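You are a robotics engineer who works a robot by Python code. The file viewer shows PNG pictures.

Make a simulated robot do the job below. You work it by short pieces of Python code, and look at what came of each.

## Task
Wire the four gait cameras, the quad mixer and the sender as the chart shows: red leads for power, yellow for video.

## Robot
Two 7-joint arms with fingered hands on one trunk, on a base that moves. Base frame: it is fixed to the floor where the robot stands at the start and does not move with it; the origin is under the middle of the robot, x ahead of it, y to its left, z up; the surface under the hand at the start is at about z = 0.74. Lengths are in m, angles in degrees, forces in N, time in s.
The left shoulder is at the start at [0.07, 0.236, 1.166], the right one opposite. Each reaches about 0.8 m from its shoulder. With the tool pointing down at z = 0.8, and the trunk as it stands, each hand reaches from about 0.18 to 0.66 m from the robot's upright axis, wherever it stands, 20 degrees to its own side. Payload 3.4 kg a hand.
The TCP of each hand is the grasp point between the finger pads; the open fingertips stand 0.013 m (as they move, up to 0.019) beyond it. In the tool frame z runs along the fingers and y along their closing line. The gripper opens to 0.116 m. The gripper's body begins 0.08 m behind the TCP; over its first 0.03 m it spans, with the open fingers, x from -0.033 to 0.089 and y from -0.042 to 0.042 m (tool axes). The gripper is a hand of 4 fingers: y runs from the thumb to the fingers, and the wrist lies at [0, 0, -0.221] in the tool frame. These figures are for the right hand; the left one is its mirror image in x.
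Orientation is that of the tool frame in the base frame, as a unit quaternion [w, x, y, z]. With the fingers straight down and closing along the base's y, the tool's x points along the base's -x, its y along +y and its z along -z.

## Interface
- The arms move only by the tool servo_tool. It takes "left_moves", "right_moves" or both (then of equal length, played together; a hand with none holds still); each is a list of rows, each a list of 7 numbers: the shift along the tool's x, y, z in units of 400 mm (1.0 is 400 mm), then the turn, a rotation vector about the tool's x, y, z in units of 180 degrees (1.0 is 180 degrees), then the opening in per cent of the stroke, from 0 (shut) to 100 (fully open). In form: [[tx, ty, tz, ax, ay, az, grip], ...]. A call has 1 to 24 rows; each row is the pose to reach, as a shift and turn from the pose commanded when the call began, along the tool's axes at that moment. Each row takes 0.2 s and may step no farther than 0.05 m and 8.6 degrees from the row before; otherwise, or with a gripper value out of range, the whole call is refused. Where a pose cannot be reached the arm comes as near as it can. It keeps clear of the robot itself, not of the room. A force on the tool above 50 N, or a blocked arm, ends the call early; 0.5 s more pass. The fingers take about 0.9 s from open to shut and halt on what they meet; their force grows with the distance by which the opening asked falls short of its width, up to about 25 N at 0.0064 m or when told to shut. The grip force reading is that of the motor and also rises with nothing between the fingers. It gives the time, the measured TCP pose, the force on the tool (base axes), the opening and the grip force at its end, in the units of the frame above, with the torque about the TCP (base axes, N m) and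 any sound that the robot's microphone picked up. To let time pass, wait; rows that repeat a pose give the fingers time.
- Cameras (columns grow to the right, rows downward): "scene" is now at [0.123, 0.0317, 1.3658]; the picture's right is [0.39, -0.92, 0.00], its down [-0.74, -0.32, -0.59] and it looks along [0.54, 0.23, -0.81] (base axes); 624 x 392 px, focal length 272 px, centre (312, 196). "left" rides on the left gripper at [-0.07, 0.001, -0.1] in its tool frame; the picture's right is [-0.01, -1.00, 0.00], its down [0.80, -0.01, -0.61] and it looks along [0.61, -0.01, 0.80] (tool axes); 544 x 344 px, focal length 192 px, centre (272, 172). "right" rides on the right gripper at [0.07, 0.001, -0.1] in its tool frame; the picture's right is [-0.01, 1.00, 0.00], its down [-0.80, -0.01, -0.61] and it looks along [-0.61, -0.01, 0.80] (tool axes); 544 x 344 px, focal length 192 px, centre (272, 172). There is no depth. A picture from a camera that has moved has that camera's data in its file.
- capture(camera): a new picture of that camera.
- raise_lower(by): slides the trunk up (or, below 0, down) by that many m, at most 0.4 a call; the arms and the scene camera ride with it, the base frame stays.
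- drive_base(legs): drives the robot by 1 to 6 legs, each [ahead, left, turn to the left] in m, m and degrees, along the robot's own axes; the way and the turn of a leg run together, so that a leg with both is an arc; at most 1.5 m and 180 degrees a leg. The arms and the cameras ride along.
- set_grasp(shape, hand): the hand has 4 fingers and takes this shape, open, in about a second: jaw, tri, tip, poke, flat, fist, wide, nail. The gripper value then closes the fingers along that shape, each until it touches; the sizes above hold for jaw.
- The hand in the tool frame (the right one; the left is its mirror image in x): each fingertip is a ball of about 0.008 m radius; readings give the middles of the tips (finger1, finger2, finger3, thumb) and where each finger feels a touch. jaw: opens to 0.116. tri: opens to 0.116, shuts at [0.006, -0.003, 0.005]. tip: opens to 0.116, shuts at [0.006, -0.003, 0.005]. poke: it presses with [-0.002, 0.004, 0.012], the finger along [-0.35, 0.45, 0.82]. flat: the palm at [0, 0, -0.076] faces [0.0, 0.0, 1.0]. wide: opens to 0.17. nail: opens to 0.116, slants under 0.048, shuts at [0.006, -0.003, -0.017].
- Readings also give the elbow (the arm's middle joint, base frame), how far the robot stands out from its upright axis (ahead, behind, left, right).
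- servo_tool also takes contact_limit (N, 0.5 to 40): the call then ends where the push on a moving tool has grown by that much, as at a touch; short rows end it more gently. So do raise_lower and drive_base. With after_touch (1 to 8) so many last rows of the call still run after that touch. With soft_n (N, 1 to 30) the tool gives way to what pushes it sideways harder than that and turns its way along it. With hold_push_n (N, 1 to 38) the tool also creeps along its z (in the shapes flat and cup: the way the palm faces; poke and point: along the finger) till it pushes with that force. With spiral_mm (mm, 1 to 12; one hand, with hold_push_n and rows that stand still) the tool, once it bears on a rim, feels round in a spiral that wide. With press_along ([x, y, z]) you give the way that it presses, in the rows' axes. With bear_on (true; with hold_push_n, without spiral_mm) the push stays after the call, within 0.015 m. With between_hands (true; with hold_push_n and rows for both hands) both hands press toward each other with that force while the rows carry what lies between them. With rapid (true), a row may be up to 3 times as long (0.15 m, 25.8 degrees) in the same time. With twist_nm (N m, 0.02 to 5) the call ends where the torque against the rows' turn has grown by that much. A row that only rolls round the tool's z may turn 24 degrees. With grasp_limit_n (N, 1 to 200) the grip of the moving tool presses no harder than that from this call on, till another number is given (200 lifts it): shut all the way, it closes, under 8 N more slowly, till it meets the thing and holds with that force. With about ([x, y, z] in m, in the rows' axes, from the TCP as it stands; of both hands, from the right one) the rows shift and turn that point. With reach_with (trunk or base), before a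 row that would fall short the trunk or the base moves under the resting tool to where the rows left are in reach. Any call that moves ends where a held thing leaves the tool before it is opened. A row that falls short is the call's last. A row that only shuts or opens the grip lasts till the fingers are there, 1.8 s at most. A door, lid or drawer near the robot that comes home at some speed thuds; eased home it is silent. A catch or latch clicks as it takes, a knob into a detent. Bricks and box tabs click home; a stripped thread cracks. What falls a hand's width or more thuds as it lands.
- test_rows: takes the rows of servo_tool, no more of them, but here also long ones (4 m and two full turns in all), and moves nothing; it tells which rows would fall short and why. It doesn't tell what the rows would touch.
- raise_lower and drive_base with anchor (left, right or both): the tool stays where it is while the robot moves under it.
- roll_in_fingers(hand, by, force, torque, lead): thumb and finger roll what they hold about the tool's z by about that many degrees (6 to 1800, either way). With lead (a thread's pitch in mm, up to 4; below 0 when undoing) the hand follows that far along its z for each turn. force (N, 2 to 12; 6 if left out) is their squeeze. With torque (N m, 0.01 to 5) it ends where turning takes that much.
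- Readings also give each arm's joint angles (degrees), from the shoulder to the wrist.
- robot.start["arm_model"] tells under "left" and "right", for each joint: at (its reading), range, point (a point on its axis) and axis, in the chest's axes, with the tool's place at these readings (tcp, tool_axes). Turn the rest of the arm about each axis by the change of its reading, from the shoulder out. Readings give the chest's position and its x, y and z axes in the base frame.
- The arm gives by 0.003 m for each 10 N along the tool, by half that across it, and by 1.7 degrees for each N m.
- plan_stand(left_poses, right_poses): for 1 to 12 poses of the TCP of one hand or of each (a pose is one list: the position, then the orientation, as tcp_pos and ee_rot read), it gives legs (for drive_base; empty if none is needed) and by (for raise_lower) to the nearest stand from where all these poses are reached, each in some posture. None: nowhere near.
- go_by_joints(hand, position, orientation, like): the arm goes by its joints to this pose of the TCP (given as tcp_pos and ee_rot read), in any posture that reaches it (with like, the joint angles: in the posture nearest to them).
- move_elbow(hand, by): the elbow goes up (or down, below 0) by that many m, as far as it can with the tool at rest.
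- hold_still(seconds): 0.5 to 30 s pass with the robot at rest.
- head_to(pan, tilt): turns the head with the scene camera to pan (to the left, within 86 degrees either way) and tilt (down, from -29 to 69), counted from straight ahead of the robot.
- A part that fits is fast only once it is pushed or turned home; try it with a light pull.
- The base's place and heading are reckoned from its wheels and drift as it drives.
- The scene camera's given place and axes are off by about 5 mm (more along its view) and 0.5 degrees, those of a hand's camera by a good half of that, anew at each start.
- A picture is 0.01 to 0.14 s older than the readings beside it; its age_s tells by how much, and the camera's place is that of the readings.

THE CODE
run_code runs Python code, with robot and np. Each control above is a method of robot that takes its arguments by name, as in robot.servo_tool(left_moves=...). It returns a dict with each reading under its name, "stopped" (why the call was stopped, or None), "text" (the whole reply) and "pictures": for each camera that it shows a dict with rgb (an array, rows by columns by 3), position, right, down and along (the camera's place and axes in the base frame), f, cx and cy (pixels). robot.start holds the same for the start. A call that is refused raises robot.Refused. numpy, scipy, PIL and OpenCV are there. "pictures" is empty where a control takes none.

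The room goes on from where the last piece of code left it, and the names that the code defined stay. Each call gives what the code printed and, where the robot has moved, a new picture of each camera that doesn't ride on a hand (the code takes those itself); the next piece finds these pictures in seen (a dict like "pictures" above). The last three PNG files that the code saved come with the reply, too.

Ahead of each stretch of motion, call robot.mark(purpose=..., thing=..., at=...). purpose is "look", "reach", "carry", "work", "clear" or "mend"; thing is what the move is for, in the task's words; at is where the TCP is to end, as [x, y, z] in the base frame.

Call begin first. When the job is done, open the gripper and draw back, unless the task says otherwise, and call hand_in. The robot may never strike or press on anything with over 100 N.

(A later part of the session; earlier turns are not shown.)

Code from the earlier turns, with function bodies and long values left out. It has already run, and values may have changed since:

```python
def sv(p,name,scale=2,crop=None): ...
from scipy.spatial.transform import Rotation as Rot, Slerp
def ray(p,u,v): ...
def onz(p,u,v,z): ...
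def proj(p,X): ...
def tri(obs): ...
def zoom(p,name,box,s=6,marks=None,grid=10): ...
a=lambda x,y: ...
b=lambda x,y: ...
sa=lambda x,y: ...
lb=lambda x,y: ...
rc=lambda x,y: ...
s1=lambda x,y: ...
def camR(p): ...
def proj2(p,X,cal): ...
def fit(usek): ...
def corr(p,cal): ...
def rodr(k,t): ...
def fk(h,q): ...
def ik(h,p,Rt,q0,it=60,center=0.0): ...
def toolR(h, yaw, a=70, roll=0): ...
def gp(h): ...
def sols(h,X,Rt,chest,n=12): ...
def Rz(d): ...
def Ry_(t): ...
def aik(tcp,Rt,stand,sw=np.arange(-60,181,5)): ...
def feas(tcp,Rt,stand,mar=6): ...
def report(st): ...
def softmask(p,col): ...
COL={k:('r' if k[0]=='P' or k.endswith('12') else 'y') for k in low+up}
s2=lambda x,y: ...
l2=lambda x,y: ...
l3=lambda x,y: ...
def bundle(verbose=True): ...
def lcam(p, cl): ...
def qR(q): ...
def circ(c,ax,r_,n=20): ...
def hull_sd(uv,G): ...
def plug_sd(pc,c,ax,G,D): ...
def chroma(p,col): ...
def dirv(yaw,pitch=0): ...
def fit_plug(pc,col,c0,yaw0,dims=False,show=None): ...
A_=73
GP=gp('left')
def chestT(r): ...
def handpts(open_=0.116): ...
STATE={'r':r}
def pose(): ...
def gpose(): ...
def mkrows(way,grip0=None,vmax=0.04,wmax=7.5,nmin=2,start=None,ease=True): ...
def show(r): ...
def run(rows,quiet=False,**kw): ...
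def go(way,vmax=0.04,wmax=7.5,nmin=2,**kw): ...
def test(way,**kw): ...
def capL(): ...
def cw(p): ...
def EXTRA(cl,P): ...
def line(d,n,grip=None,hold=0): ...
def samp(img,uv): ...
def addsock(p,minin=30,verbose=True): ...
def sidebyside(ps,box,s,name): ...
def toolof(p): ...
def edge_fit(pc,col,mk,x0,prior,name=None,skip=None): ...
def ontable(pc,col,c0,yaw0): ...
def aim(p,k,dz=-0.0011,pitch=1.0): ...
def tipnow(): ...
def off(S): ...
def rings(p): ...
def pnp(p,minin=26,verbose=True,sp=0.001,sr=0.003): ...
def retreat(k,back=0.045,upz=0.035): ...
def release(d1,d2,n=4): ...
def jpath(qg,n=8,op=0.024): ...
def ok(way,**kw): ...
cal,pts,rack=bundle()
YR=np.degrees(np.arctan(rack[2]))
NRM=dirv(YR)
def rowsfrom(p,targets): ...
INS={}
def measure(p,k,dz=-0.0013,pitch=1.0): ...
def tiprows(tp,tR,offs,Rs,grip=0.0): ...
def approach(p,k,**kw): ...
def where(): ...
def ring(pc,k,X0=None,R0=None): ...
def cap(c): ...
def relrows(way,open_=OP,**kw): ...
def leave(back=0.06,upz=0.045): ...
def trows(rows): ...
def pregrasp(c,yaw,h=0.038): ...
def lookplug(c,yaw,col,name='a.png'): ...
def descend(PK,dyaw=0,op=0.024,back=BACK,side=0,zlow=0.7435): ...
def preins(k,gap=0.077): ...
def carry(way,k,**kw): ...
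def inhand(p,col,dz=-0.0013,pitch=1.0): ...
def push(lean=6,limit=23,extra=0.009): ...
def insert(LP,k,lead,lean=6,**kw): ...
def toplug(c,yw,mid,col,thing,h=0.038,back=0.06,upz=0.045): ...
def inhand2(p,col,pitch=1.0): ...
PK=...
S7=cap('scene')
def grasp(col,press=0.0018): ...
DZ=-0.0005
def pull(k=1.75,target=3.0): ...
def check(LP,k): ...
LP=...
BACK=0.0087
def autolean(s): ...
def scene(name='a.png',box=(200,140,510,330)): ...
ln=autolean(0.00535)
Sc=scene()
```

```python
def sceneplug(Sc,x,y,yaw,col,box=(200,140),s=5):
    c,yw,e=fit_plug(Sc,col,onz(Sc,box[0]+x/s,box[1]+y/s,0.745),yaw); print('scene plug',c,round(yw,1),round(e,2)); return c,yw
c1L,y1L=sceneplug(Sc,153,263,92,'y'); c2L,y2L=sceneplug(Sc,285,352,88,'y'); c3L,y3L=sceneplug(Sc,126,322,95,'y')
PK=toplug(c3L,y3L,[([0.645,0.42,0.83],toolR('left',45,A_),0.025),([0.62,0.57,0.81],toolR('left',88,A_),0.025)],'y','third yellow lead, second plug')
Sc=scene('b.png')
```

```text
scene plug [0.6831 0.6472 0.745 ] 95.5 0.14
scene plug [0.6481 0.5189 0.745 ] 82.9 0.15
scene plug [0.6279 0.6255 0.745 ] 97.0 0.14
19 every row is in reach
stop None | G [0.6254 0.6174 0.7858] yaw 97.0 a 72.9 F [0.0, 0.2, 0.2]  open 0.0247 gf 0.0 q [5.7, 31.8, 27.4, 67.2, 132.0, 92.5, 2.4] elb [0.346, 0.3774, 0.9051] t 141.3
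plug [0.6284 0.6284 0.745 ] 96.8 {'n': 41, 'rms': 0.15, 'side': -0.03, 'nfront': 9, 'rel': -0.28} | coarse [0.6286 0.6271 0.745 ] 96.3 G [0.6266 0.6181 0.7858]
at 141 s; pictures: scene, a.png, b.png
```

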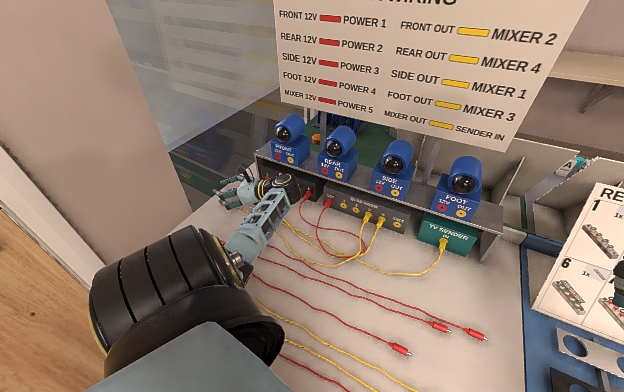

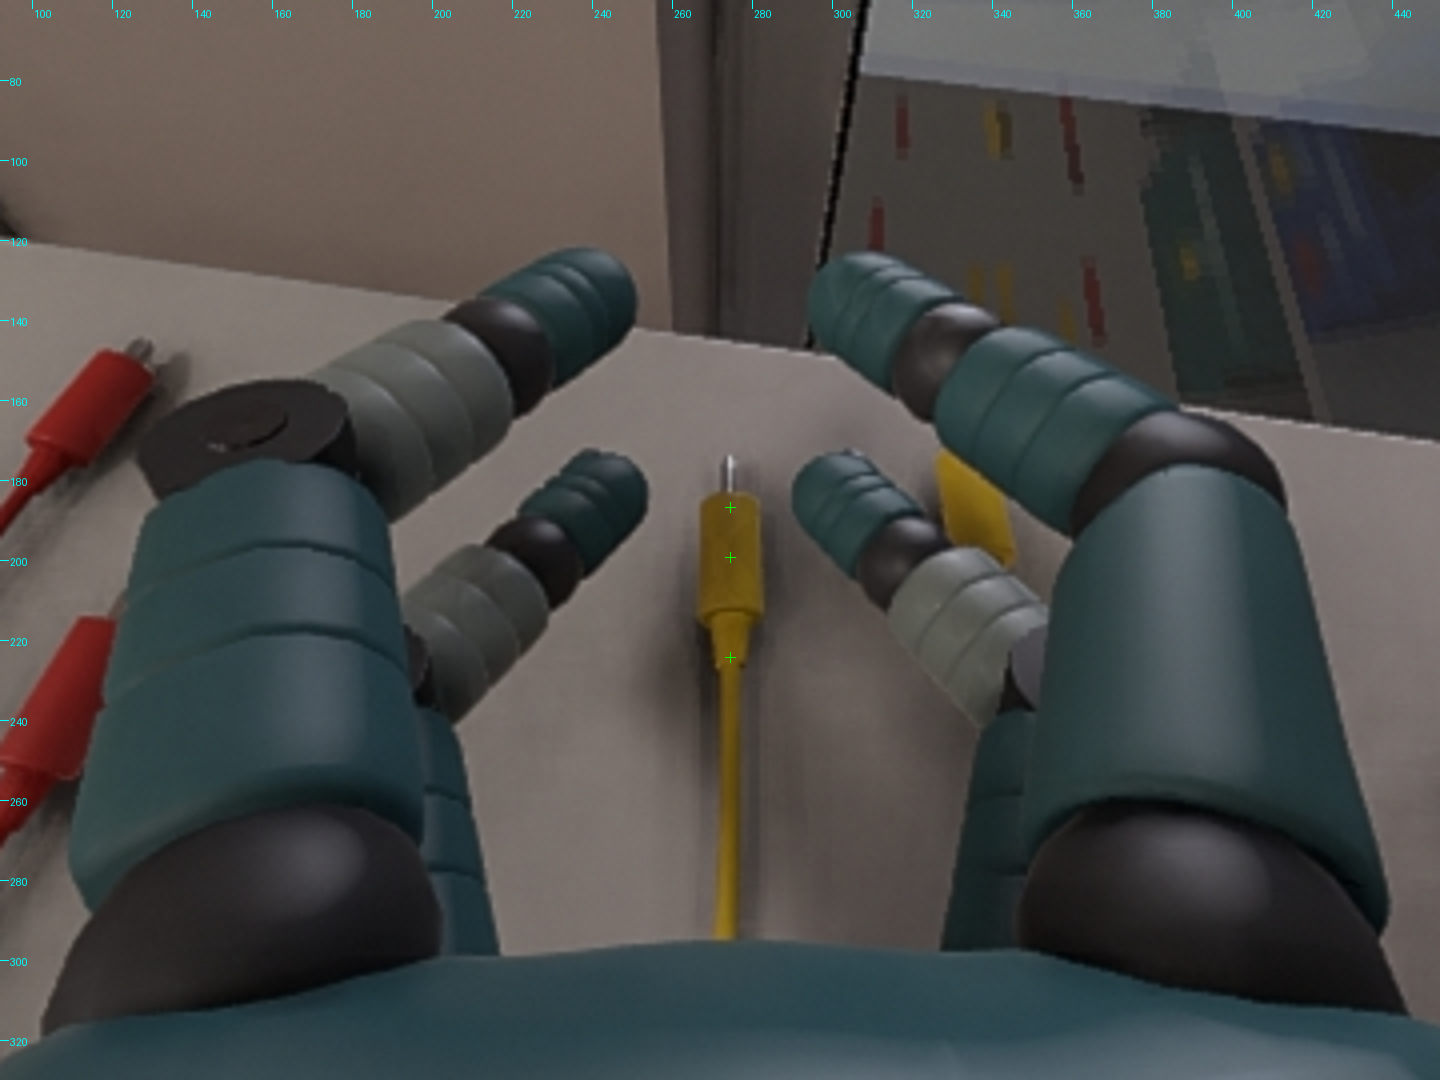

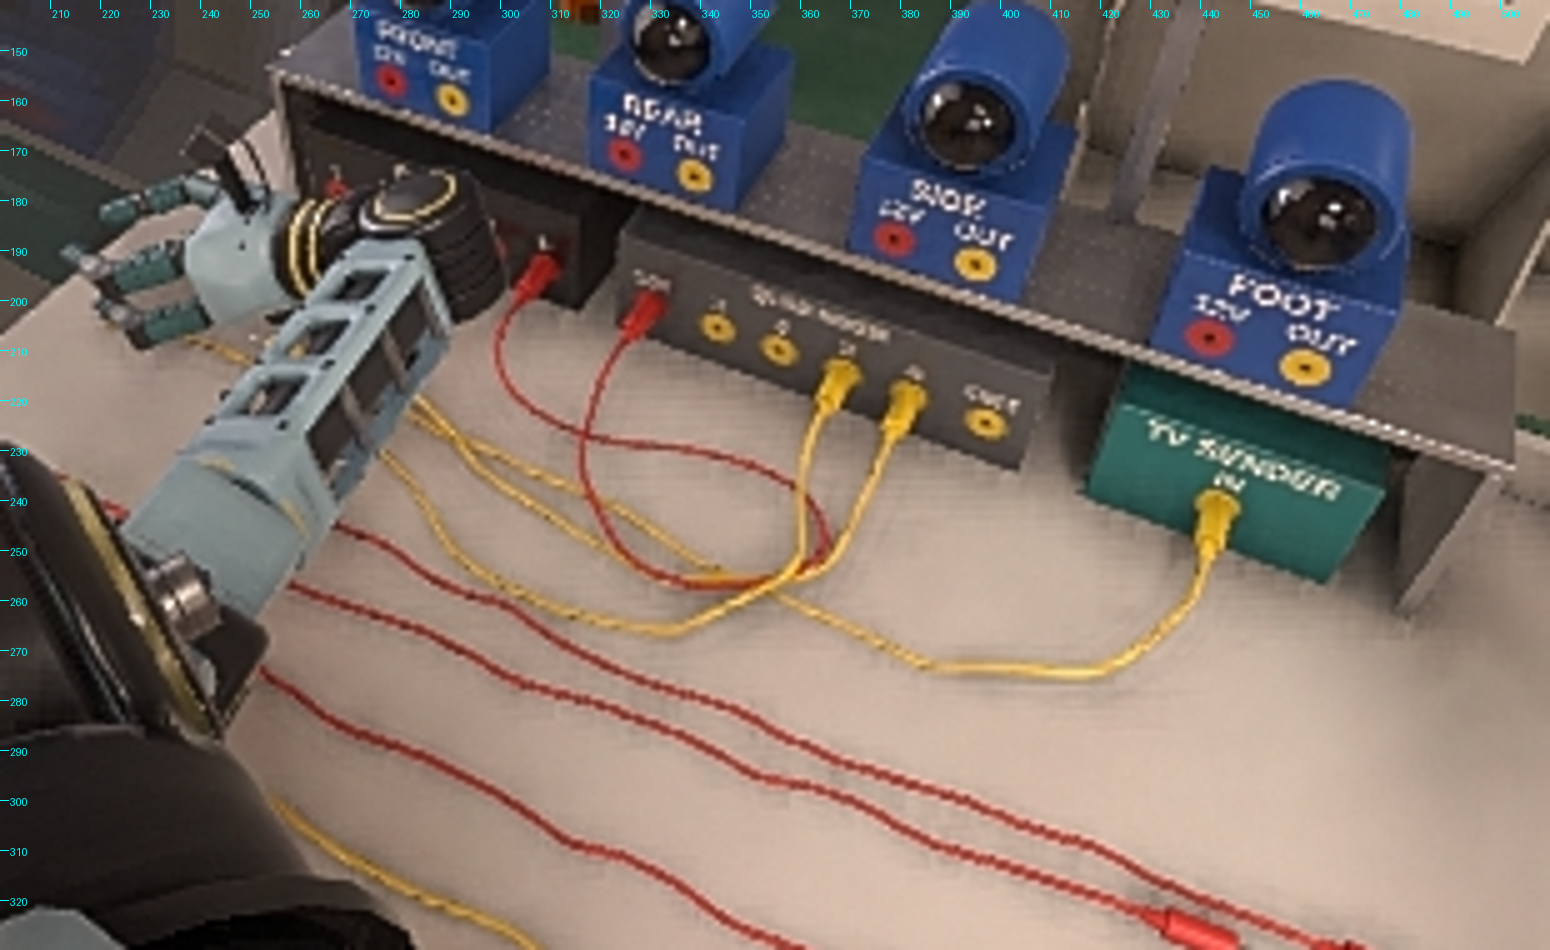

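```python
def descend(PK,dyaw=0,op=0.024,back=None,side=0,zlow=0.7435):
    back=BACK if back is None else back
    p,c,yw=PK; Rg=toolR('left',yw+dyaw,A_); Xg=c-dirv(yw)*back+dirv(yw+90)*side
    tp,tR=toolof(p); G0=tp+tR@GP; sl=Slerp([0,1],Rot.from_matrix([tR,Rg])); T=[]
    for f,z in [(0.5,G0[2]-(G0[2]-0.752)*0.3),(1,G0[2]-(G0[2]-0.752)*0.62),(1,0.7535),(1,0.7505)]+[(1,z) for z in np.arange(0.749,zlow-1e-4,-0.0011)]:
        T.append((np.r_[(G0+(Xg-G0)*f)[:2],z],sl(f).as_matrix(),op))
    return run(rowsfrom(p,T),contact_limit=2)
def down_ok():
    t=STATE['r'].get('left_touch'); return abs(gpose()[0][2]-0.7463)<0.002
r=descend(PK,dyaw=-8,back=0.008); LP=None
if down_ok() and grasp('y'):
    X,R=gpose()
    way=[(X+[-0.002,-0.006,0.03],R,0),([0.615,0.46,0.84],toolR('left',55,A_),0),([0.625,0.18,0.88],toolR('left',15,A_),0),(preins('FOOTOUT'),toolR('left',YR,A_),0)]
    LP=carry(way,'FOOTOUT',vmax=0.045)
    if LP is not None: check(LP,'FOOTOUT')
```

```text
stop stopped in row 10 (left hand): the force on the tool changed by as much as was asked; the commanded pose now lies on the row's line, as far along as the tool got | G [0.6295 0.6216 0.7456] yaw 88.3 a 73.0 F [0.7, -0.1, 1.4]  open 0.0246 gf 0.0 q [-0.2, 30.4, 25.9, 67.2, 133.8, 83.5, 6.2] elb [0.3265, 0.3862, 0.8948] t 144.4
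    left_touch [None, [0.0256, 0.0192, 0.0071], [0.0247, -0.0197, 0.0084], None]
    stopped in row 10 (left hand) the force on the tool changed by as much as was asked; the commanded pose now lies on the row's line, as far along as the tool got
stop None | G [0.6298 0.6195 0.7476] yaw 88.3 a 73.1 F [-0.9, -0.1, 4.8]  open 0.0033 gf 24.9 q [0.0, 30.4, 25.8, 66.9, 133.6, 83.5, 6.2] elb [0.3272, 0.3824, 0.8979] t 146.2
    left_touch [None, [0.0187, 0.0111, 0.0062], [0.0189, -0.0045, 0.0037], None]
   tips [[-0.02, 0.0042, 0.0024], [0.0187, 0.0142, 0.005], [0.0188, -0.0091, 0.0041], [-0.0194, -0.0044, 0.0019]]
   inhand [6.9476 2.5244 1.9235] {'n': 26, 'rms': 0.2, 'side': -0.12, 'nfront': 9, 'rel': -0.28} [ 4.95  2.54  2.16  1.86 -0.05]
18 every row is in reach
stop None | G [ 0.6691 -0.0158  0.8792] yaw -2.7 a 73.1 F [-0.1, -0.4, -0.4]  open 0.0032 gf 25.1 q [13.6, 11.2, -29.6, 107.2, 135.2, 72.6, -31.4] elb [0.3262, 0.2561, 0.8681] t 150.4
    left_touch [None, [0.0172, 0.0096, 0.0053], [0.0192, -0.0048, 0.0036], None]
s at grasp 6.95 now 7.25 size fit [4.73 2.31 0.8  2.54 0.05]
pnp ['M1', 'M2', 'SIDE12', 'SIDEOUT', 'FOOT12', 'FOOTOUT'] dpos [-1.374   0.5226  0.9855] drot [-0.1688  0.0441 -0.0141] rms px 0.18
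inhand s,y,yaw [7.2482 2.2566 0.2734] {'n': 17, 'rms': 0.24, 'side': nan, 'nfront': 9, 'rel': -0.26} own [0.01 0.1  0.01] | tip->socket [42.6245 -3.0317  0.8177] plug yaw -2.3 pitch 1.0
at 150 s; pictures: scene, a.png, b.png
```

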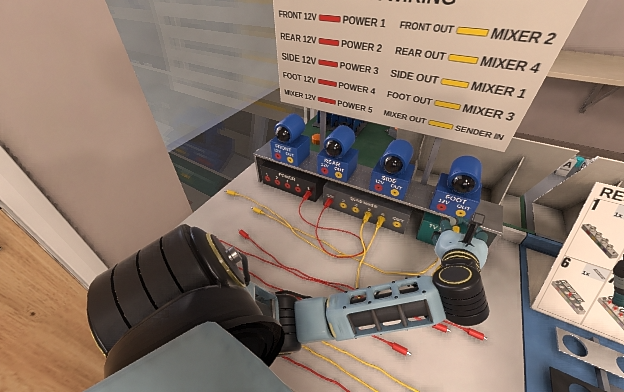

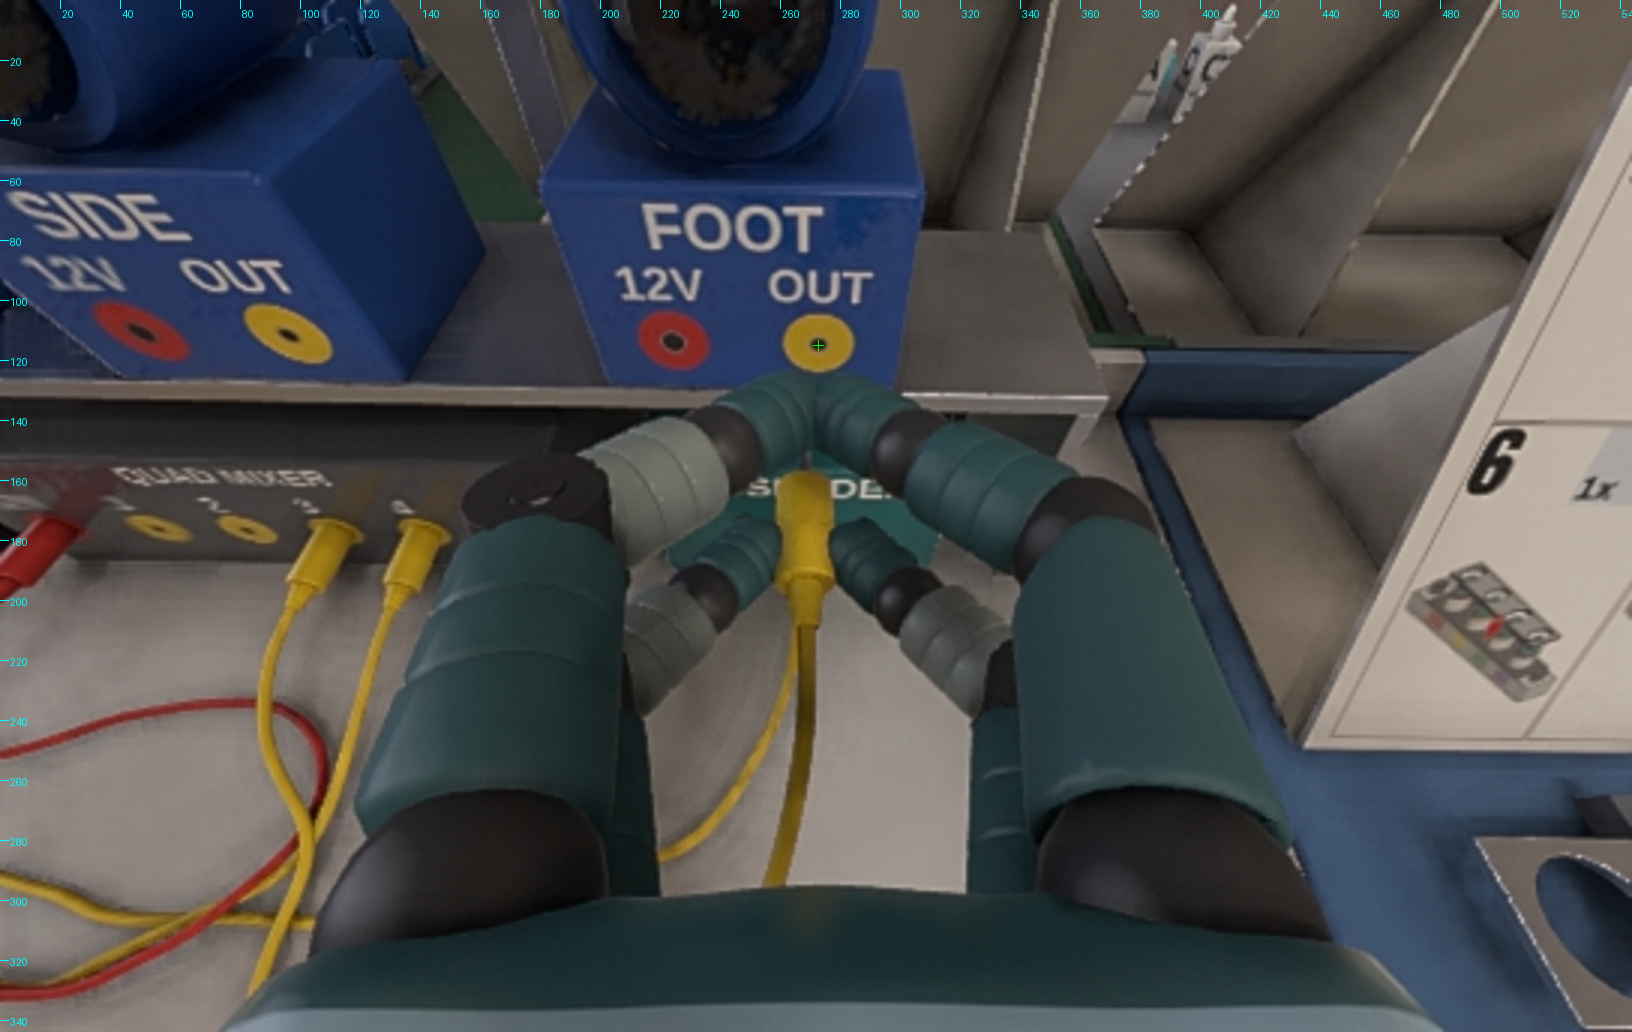

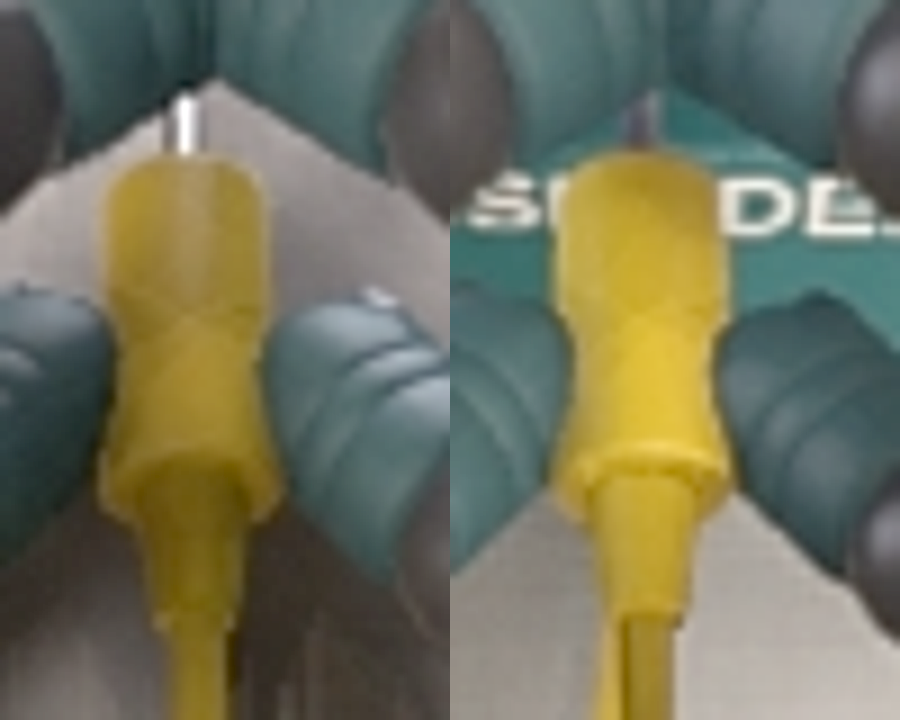

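```python
ln=autolean(0.0072); print(ln)
insert(LP,'FOOTOUT','3L',lean=ln,dz=DZ); Sc=scene(box=(200,140,510,392))
```

```text
2.0
pnp ['M1', 'M2', 'SIDE12', 'SIDEOUT', 'FOOT12', 'FOOTOUT'] dpos [-1.374   0.5226  0.9855] drot [-0.1688  0.0441 -0.0141] rms px 0.18
inhand s,y,yaw [7.2482 2.2566 0.2734] {'n': 17, 'rms': 0.24, 'side': nan, 'nfront': 9, 'rel': -0.26} own [0.01 0.1  0.01] | tip->socket [42.6245 -3.0317  0.8177] plug yaw -2.3 pitch 1.0
stop None | G [ 0.7079 -0.0207  0.8787] yaw -3.5 a 72.9 F [0.2, -0.1, -0.7]  open 0.0032 gf 25.2 q [18.5, 11.3, -26.9, 100.4, 139.0, 68.0, -32.2] elb [0.344, 0.2433, 0.8782] t 151.5
    left_touch [None, [0.0181, 0.0085, 0.0048], [0.0188, -0.0051, 0.0048], None]
pnp ['SIDEOUT'] dpos [-0.196   0.3443  0.2735] drot [ 0.0418 -0.0045  0.0357] rms px 0.00
   tip->socket [2.7666 0.6351 0.95  ]
stop None | G [ 0.7232 -0.0206  0.8795] yaw -3.6 a 74.6 F [-18.0, 3.6, 0.0] [-16.84, 3.01, 0.03] open 0.0037 gf 24.6 q [20.5, 11.5, -26.3, 96.3, 138.4, 64.8, -30.7] elb [0.3532, 0.2412, 0.8814] t 153.8
    left_touch [None, [0.019, 0.0095, 0.005], [0.0192, -0.0048, 0.0039], None]
    heard snap
   moment [0.07, 0.3, 0.05]
pnp ['SIDEOUT'] dpos [-0.1293 -0.2812 -0.5181] drot [-0.057   0.0337 -0.0041] rms px 0.00
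   tip->socket [-13.4142  -0.0766  -1.2142]
stop None | G [ 0.723  -0.0204  0.8787] yaw -3.8 a 75.2 F [4.4, -0.2, 2.6] [2.78, -0.35, 2.61] open 0.0036 gf 25.0 q [19.4, 11.6, -26.6, 97.6, 137.2, 64.9, -30.1] elb [0.3495, 0.246, 0.8805] t 154.7
    left_touch [None, [0.0179, 0.0085, 0.0051], [0.0186, -0.0053, 0.0043], None]
PULL 4.404413337947654
pnp ['SIDEOUT'] dpos [-0.5947  0.1808 -0.2809] drot [-0.0119  0.0476  0.0557] rms px 0.00
   tip->socket [-12.395   -0.8465  -0.3195]
at 155 s; pictures: scene, b.png, a.png
```

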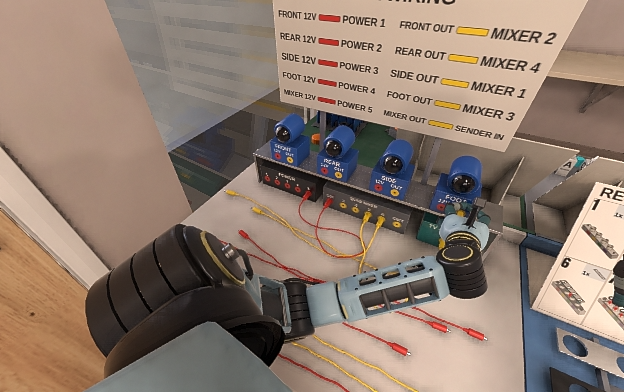

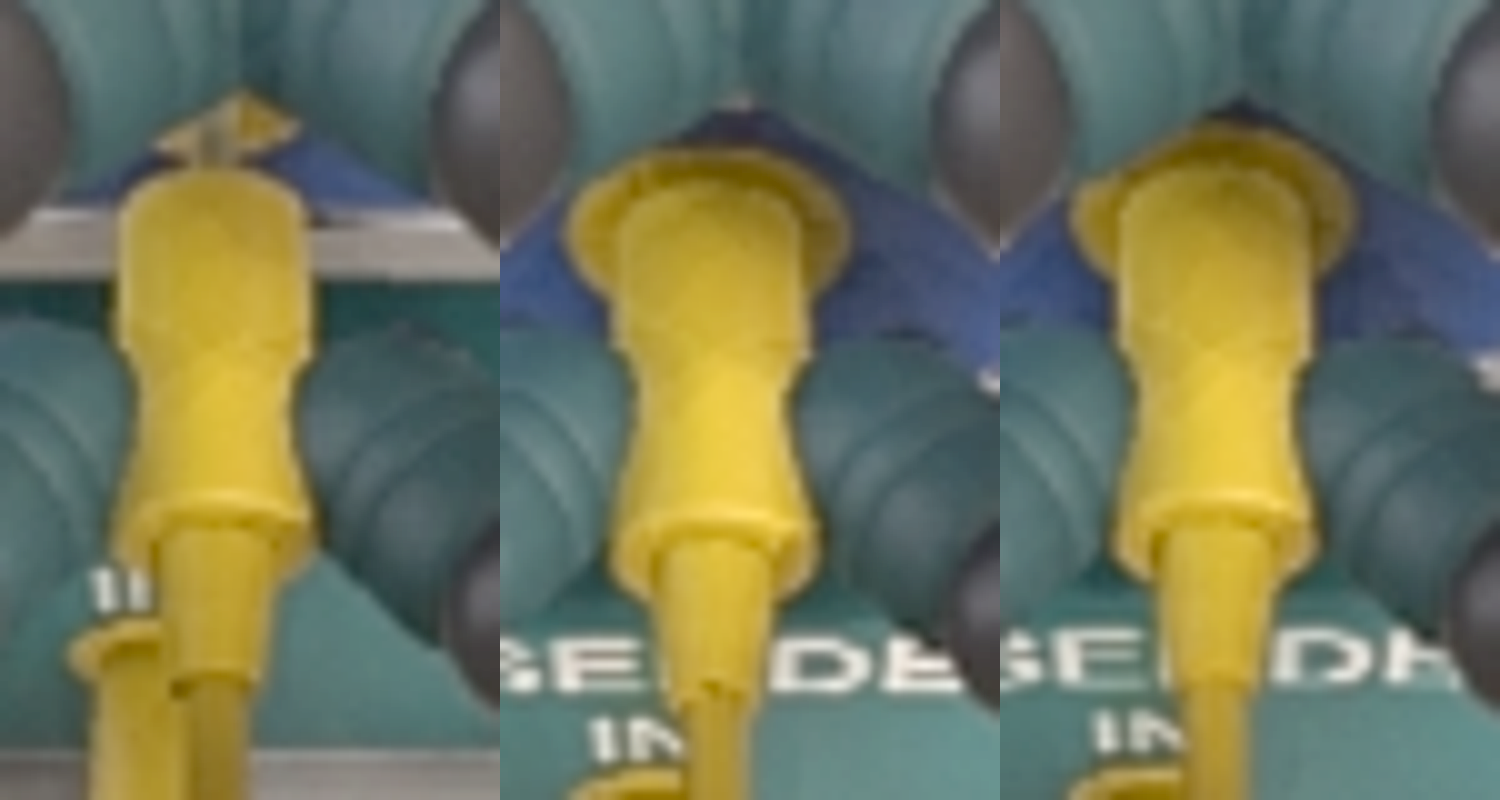

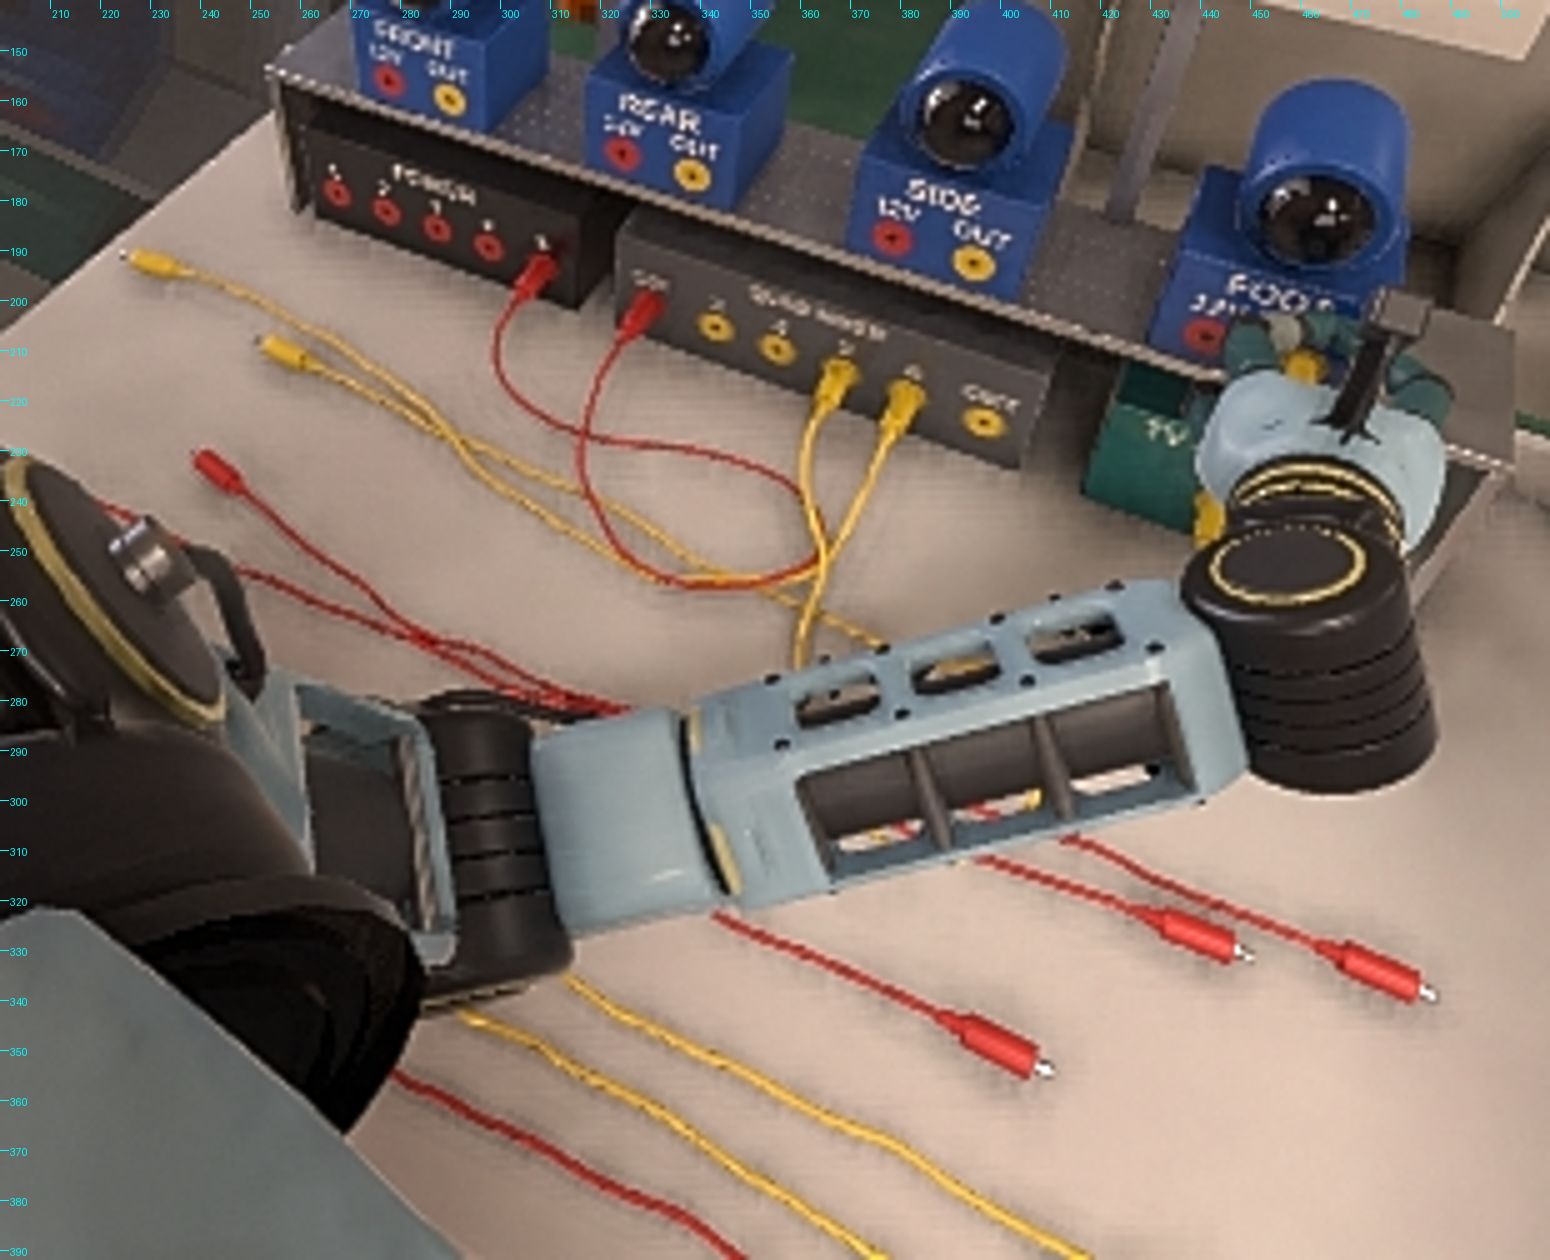

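```python
c2L,y2L=sceneplug(Sc,285,352,83,'y')
PK=toplug(c2L,y2L,[([0.64,0.18,0.915],toolR('left',20,A_),0.025),([0.64,0.45,0.83],toolR('left',70,A_),0.025)],'y','second yellow lead, second plug',upz=0.035)
Sc=scene('b.png',(200,140,510,392))
```

```text
scene plug [0.6482 0.5187 0.745 ] 83.0 0.13
21 every row is in reach
stop None | G [0.641  0.5095 0.7851] yaw 83.2 a 72.9 F [0.4, 0.6, 0.0]  open 0.0253 gf 0.0 q [1.4, 21.7, 20.0, 84.9, 126.7, 94.1, -2.6] elb [0.3132, 0.3421, 0.8792] t 159.5
plug [0.6475 0.5205 0.745 ] 84.0 {'n': 41, 'rms': 0.09, 'side': -0.05, 'nfront': 9, 'rel': -0.06} | coarse [0.6474 0.5194 0.745 ] 84.3 G [0.6412 0.51   0.7836]
at 159 s; pictures: scene, a.png, b.png
```

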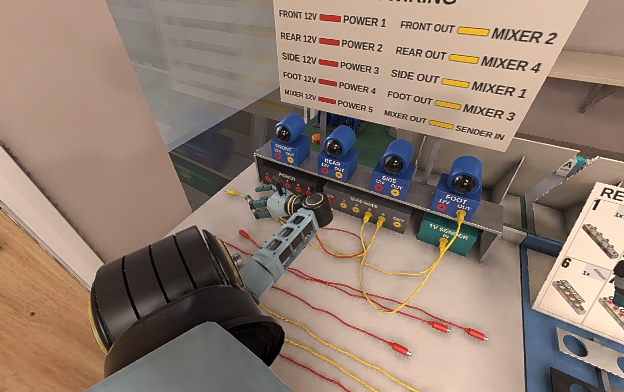

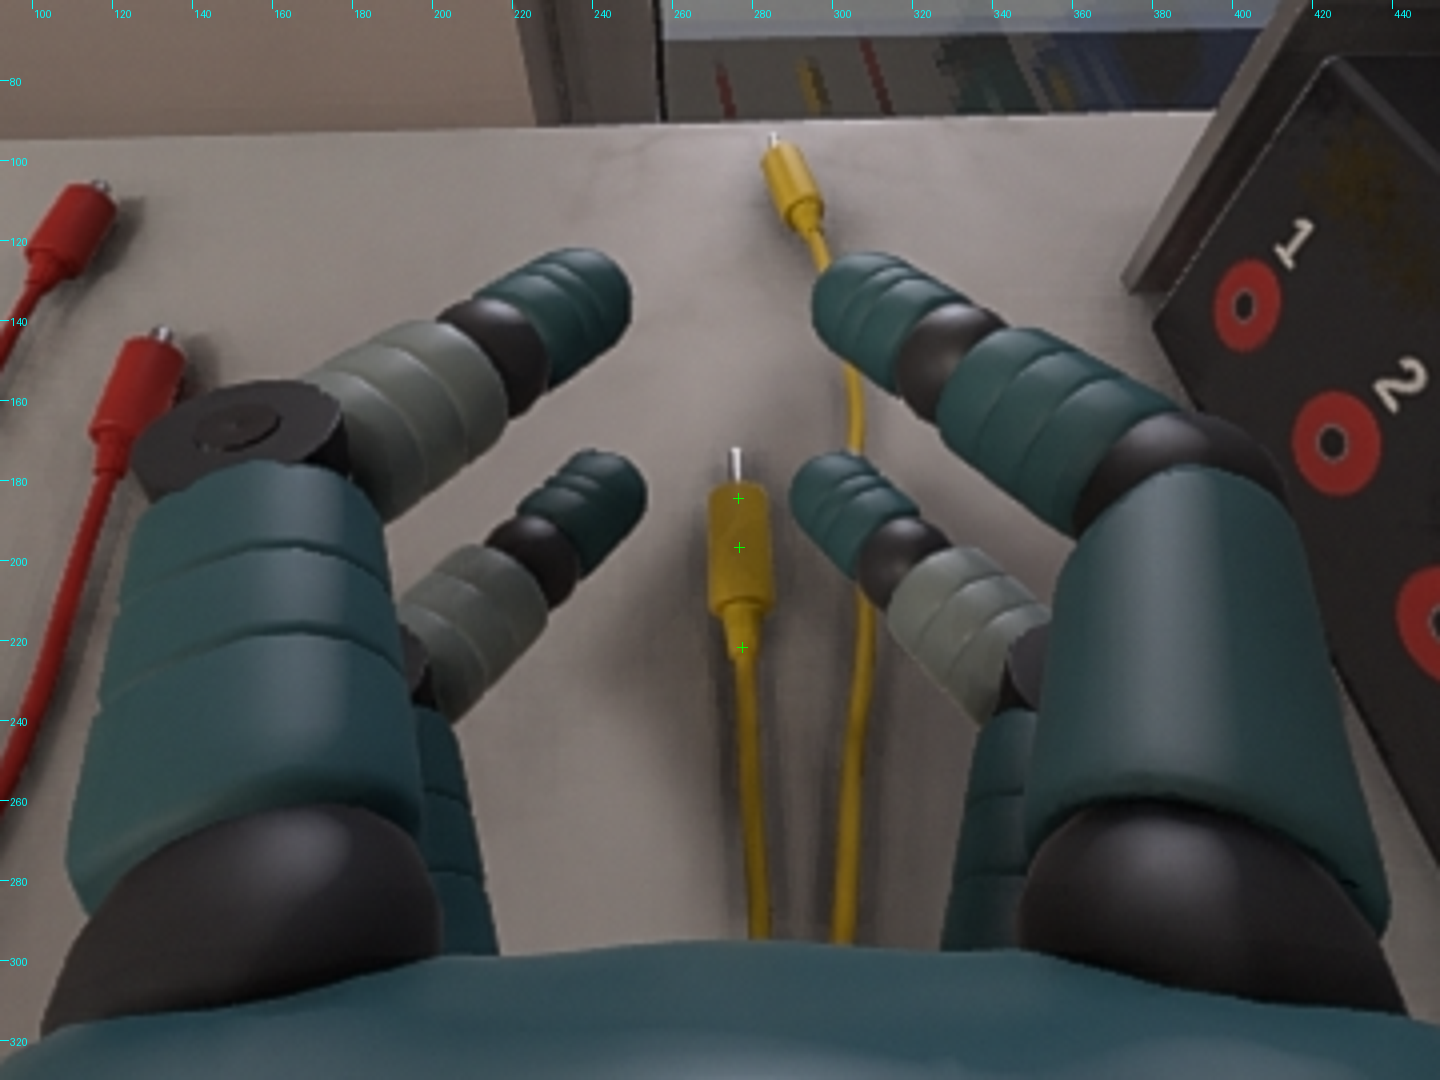

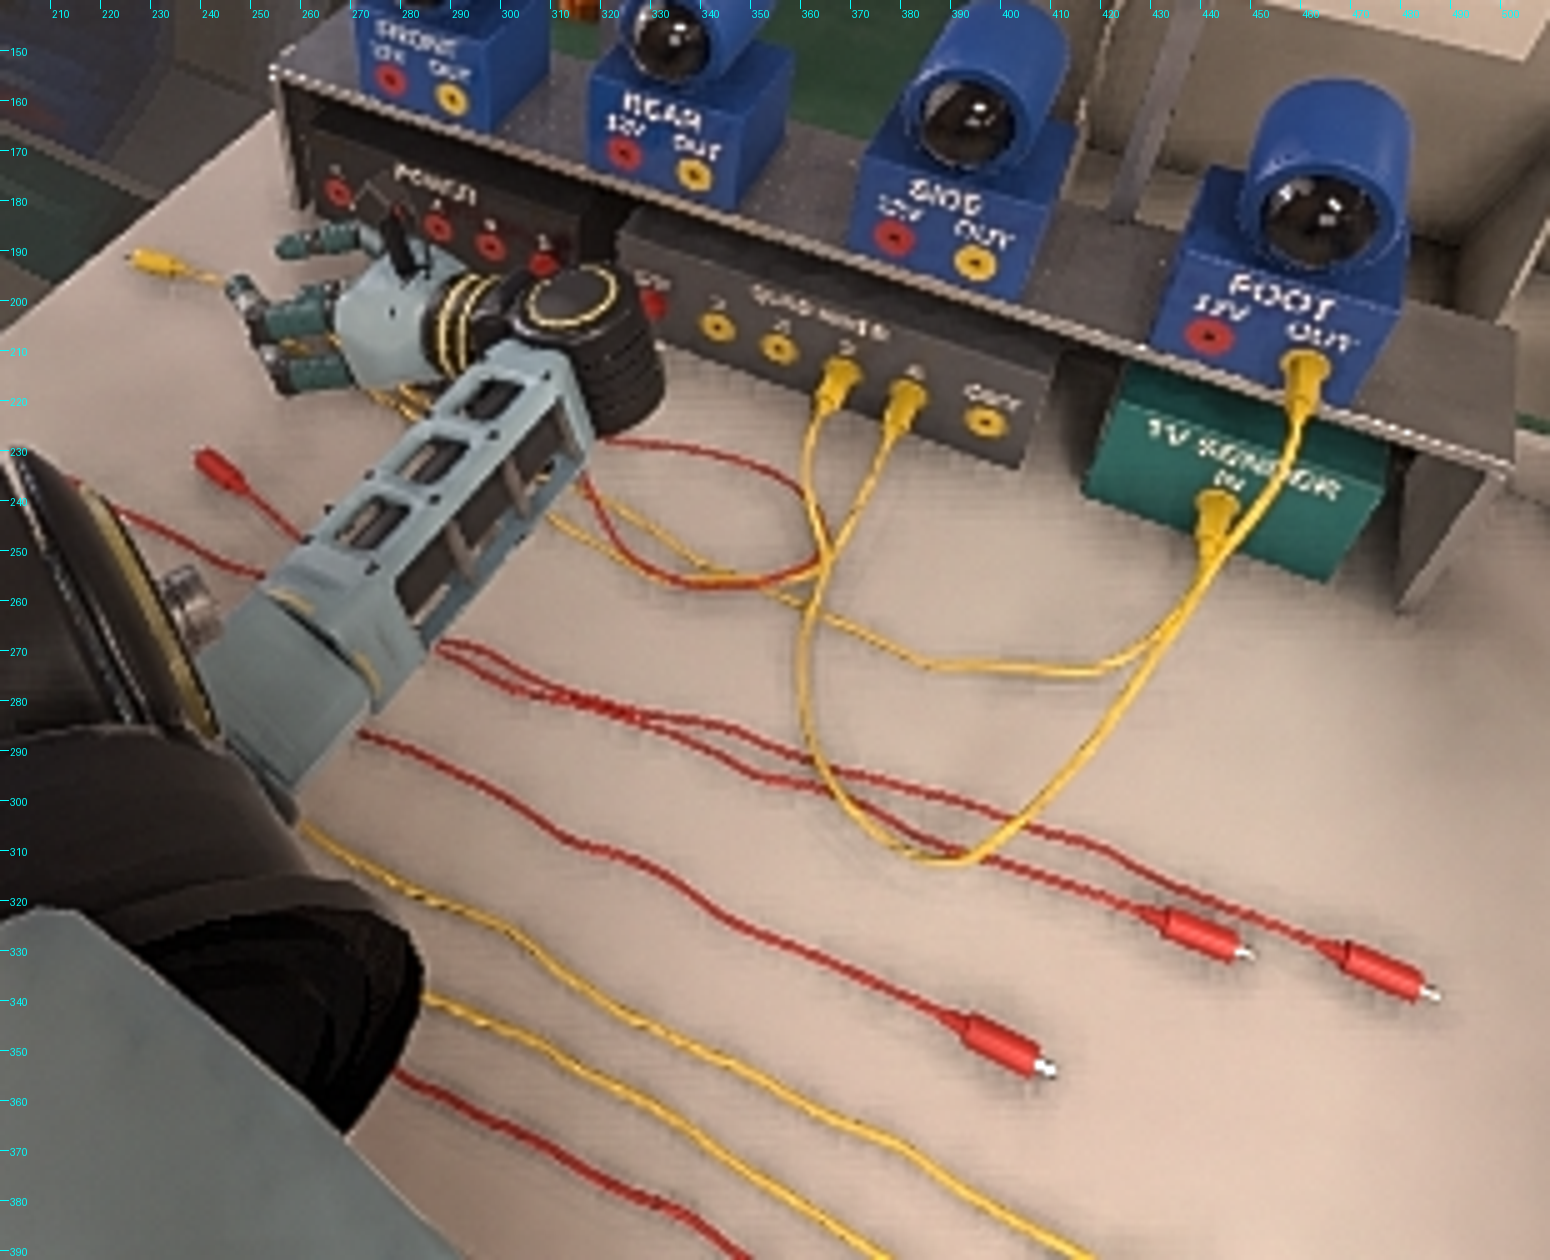

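```python
r=descend(PK,op=0.0215,side=0.0015); LP=None
if down_ok() and grasp('y'):
    X,R=gpose()
    way=[(X+[-0.008,0,0.028],R,0),([0.565,0.46,0.80],toolR('left',80,A_),0),([0.565,0.30,0.81],toolR('left',58,A_),0),([0.625,0.15,0.795],toolR('left',18,A_),0),(preins('MOUT'),toolR('left',YR,A_),0)]
    LP=carry(way,'MOUT',vmax=0.037)
    if LP is not None: check(LP,'MOUT')
```

```text
stop stopped in row 10 (left hand): the force on the tool changed by as much as was asked; the commanded pose now lies on the row's line, as far along as the tool got | G [0.6474 0.512  0.7476] yaw 83.6 a 72.8 F [0.3, 0.4, 2.5]  open 0.0207 gf 0.1 q [4.1, 20.8, 19.3, 75.5, 125.4, 90.3, 3.4] elb [0.3193, 0.332, 0.8791] t 162.7
    stopped in row 10 (left hand) the force on the tool changed by as much as was asked; the commanded pose now lies on the row's line, as far along as the tool got
stop None | G [0.6475 0.5121 0.7473] yaw 84.1 a 73.2 F [0.8, 0.2, 6.2]  open 0.0002 gf 13.1 q [4.6, 20.8, 19.1, 74.4, 124.8, 90.3, 4.2] elb [0.3211, 0.3348, 0.8769] t 164.4
    left_touch [None, [0.0222, 0.0099, 0.0066], [0.0221, -0.0136, 0.01], None]
   tips [[-0.0194, 0.0073, 0.0071], [0.0188, 0.0133, 0.0057], [0.019, -0.0154, 0.0052], [-0.0198, -0.0032, 0.006]]
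   inhand [ 7.8717 -2.1453  1.6175] {'n': 27, 'rms': 0.19, 'side': -0.05, 'nfront': 9, 'rel': -0.27} [ 6.54 -2.11  1.85  1.07 -0.08]
at 165 s; pictures: scene
```

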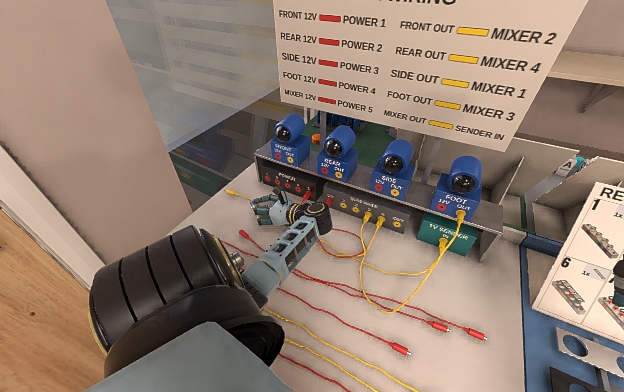

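```python
p=capL(); zoom(p,'a.png',(160,100,390,300),6,grid=20); print(inhand(p,'y',DZ,0)[2]*1000)
```

```text
[ 7.655  -2.3088  2.045 ]
at 167 s; pictures: a.png
```

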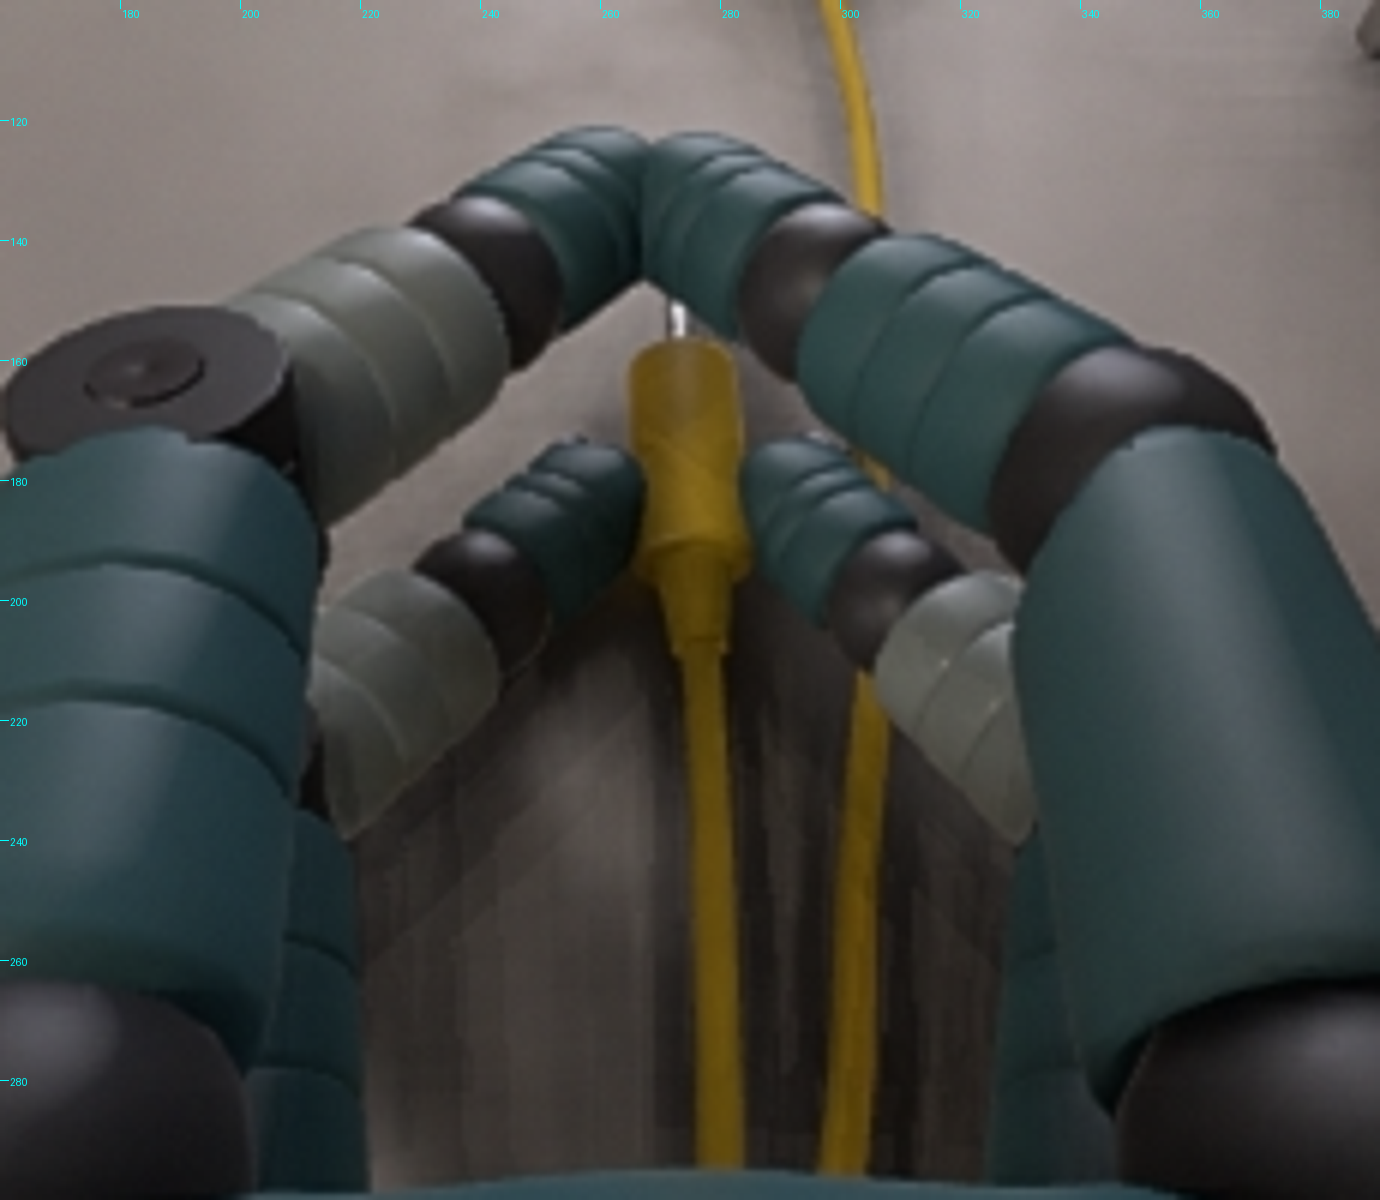

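```python
INS['pg']=p; INS['sg']=0.00766
X,R=gpose()
way=[(X+[-0.008,0,0.028],R,0),([0.565,0.46,0.80],toolR('left',80,A_),0),([0.565,0.30,0.81],toolR('left',58,A_),0),([0.625,0.15,0.795],toolR('left',18,A_),0),(preins('MOUT'),toolR('left',YR,A_),0)]
LP=carry(way,'MOUT',vmax=0.037)
if LP is not None: print(STATE['r']['left_fingertips']); check(LP,'MOUT')
```

```text
17 every row is in reach
stop None | G [0.6713 0.1163 0.7692] yaw -3.0 a 72.9 F [-0.5, -0.8, 0.4]  open 0.0002 gf 24.8 q [-10.2, 23.9, -16.3, 109.1, 132.3, 52.2, -15.8] elb [0.2652, 0.3655, 0.8723] t 173.2
    left_touch [None, [0.019, 0.0055, 0.0049], [0.0189, -0.0093, 0.0046], None]
[[-0.0187, 0.0075, 0.0058], [0.0192, 0.0091, 0.004], [0.0187, -0.0129, 0.005], [-0.0193, -0.0022, 0.0044]]
s at grasp 7.66 now 5.98 size fit [ 6.1  -1.78  2.74 -0.64  0.03]
pnp ['M1', 'M2', 'MOUT'] dpos [-0.2385  0.2687 -0.452 ] drot [-0.0729  0.053   0.0733] rms px 0.01
inhand s,y,yaw [ 5.9816 -1.7654  2.6033] {'n': 26, 'rms': 0.14, 'side': -0.08, 'nfront': 9, 'rel': 0.17} own [-0.   -0.   -0.01] | tip->socket [48.4283  0.0925  1.558 ] plug yaw -0.3 pitch 1.0
at 174 s; pictures: scene, a.png, b.png
```

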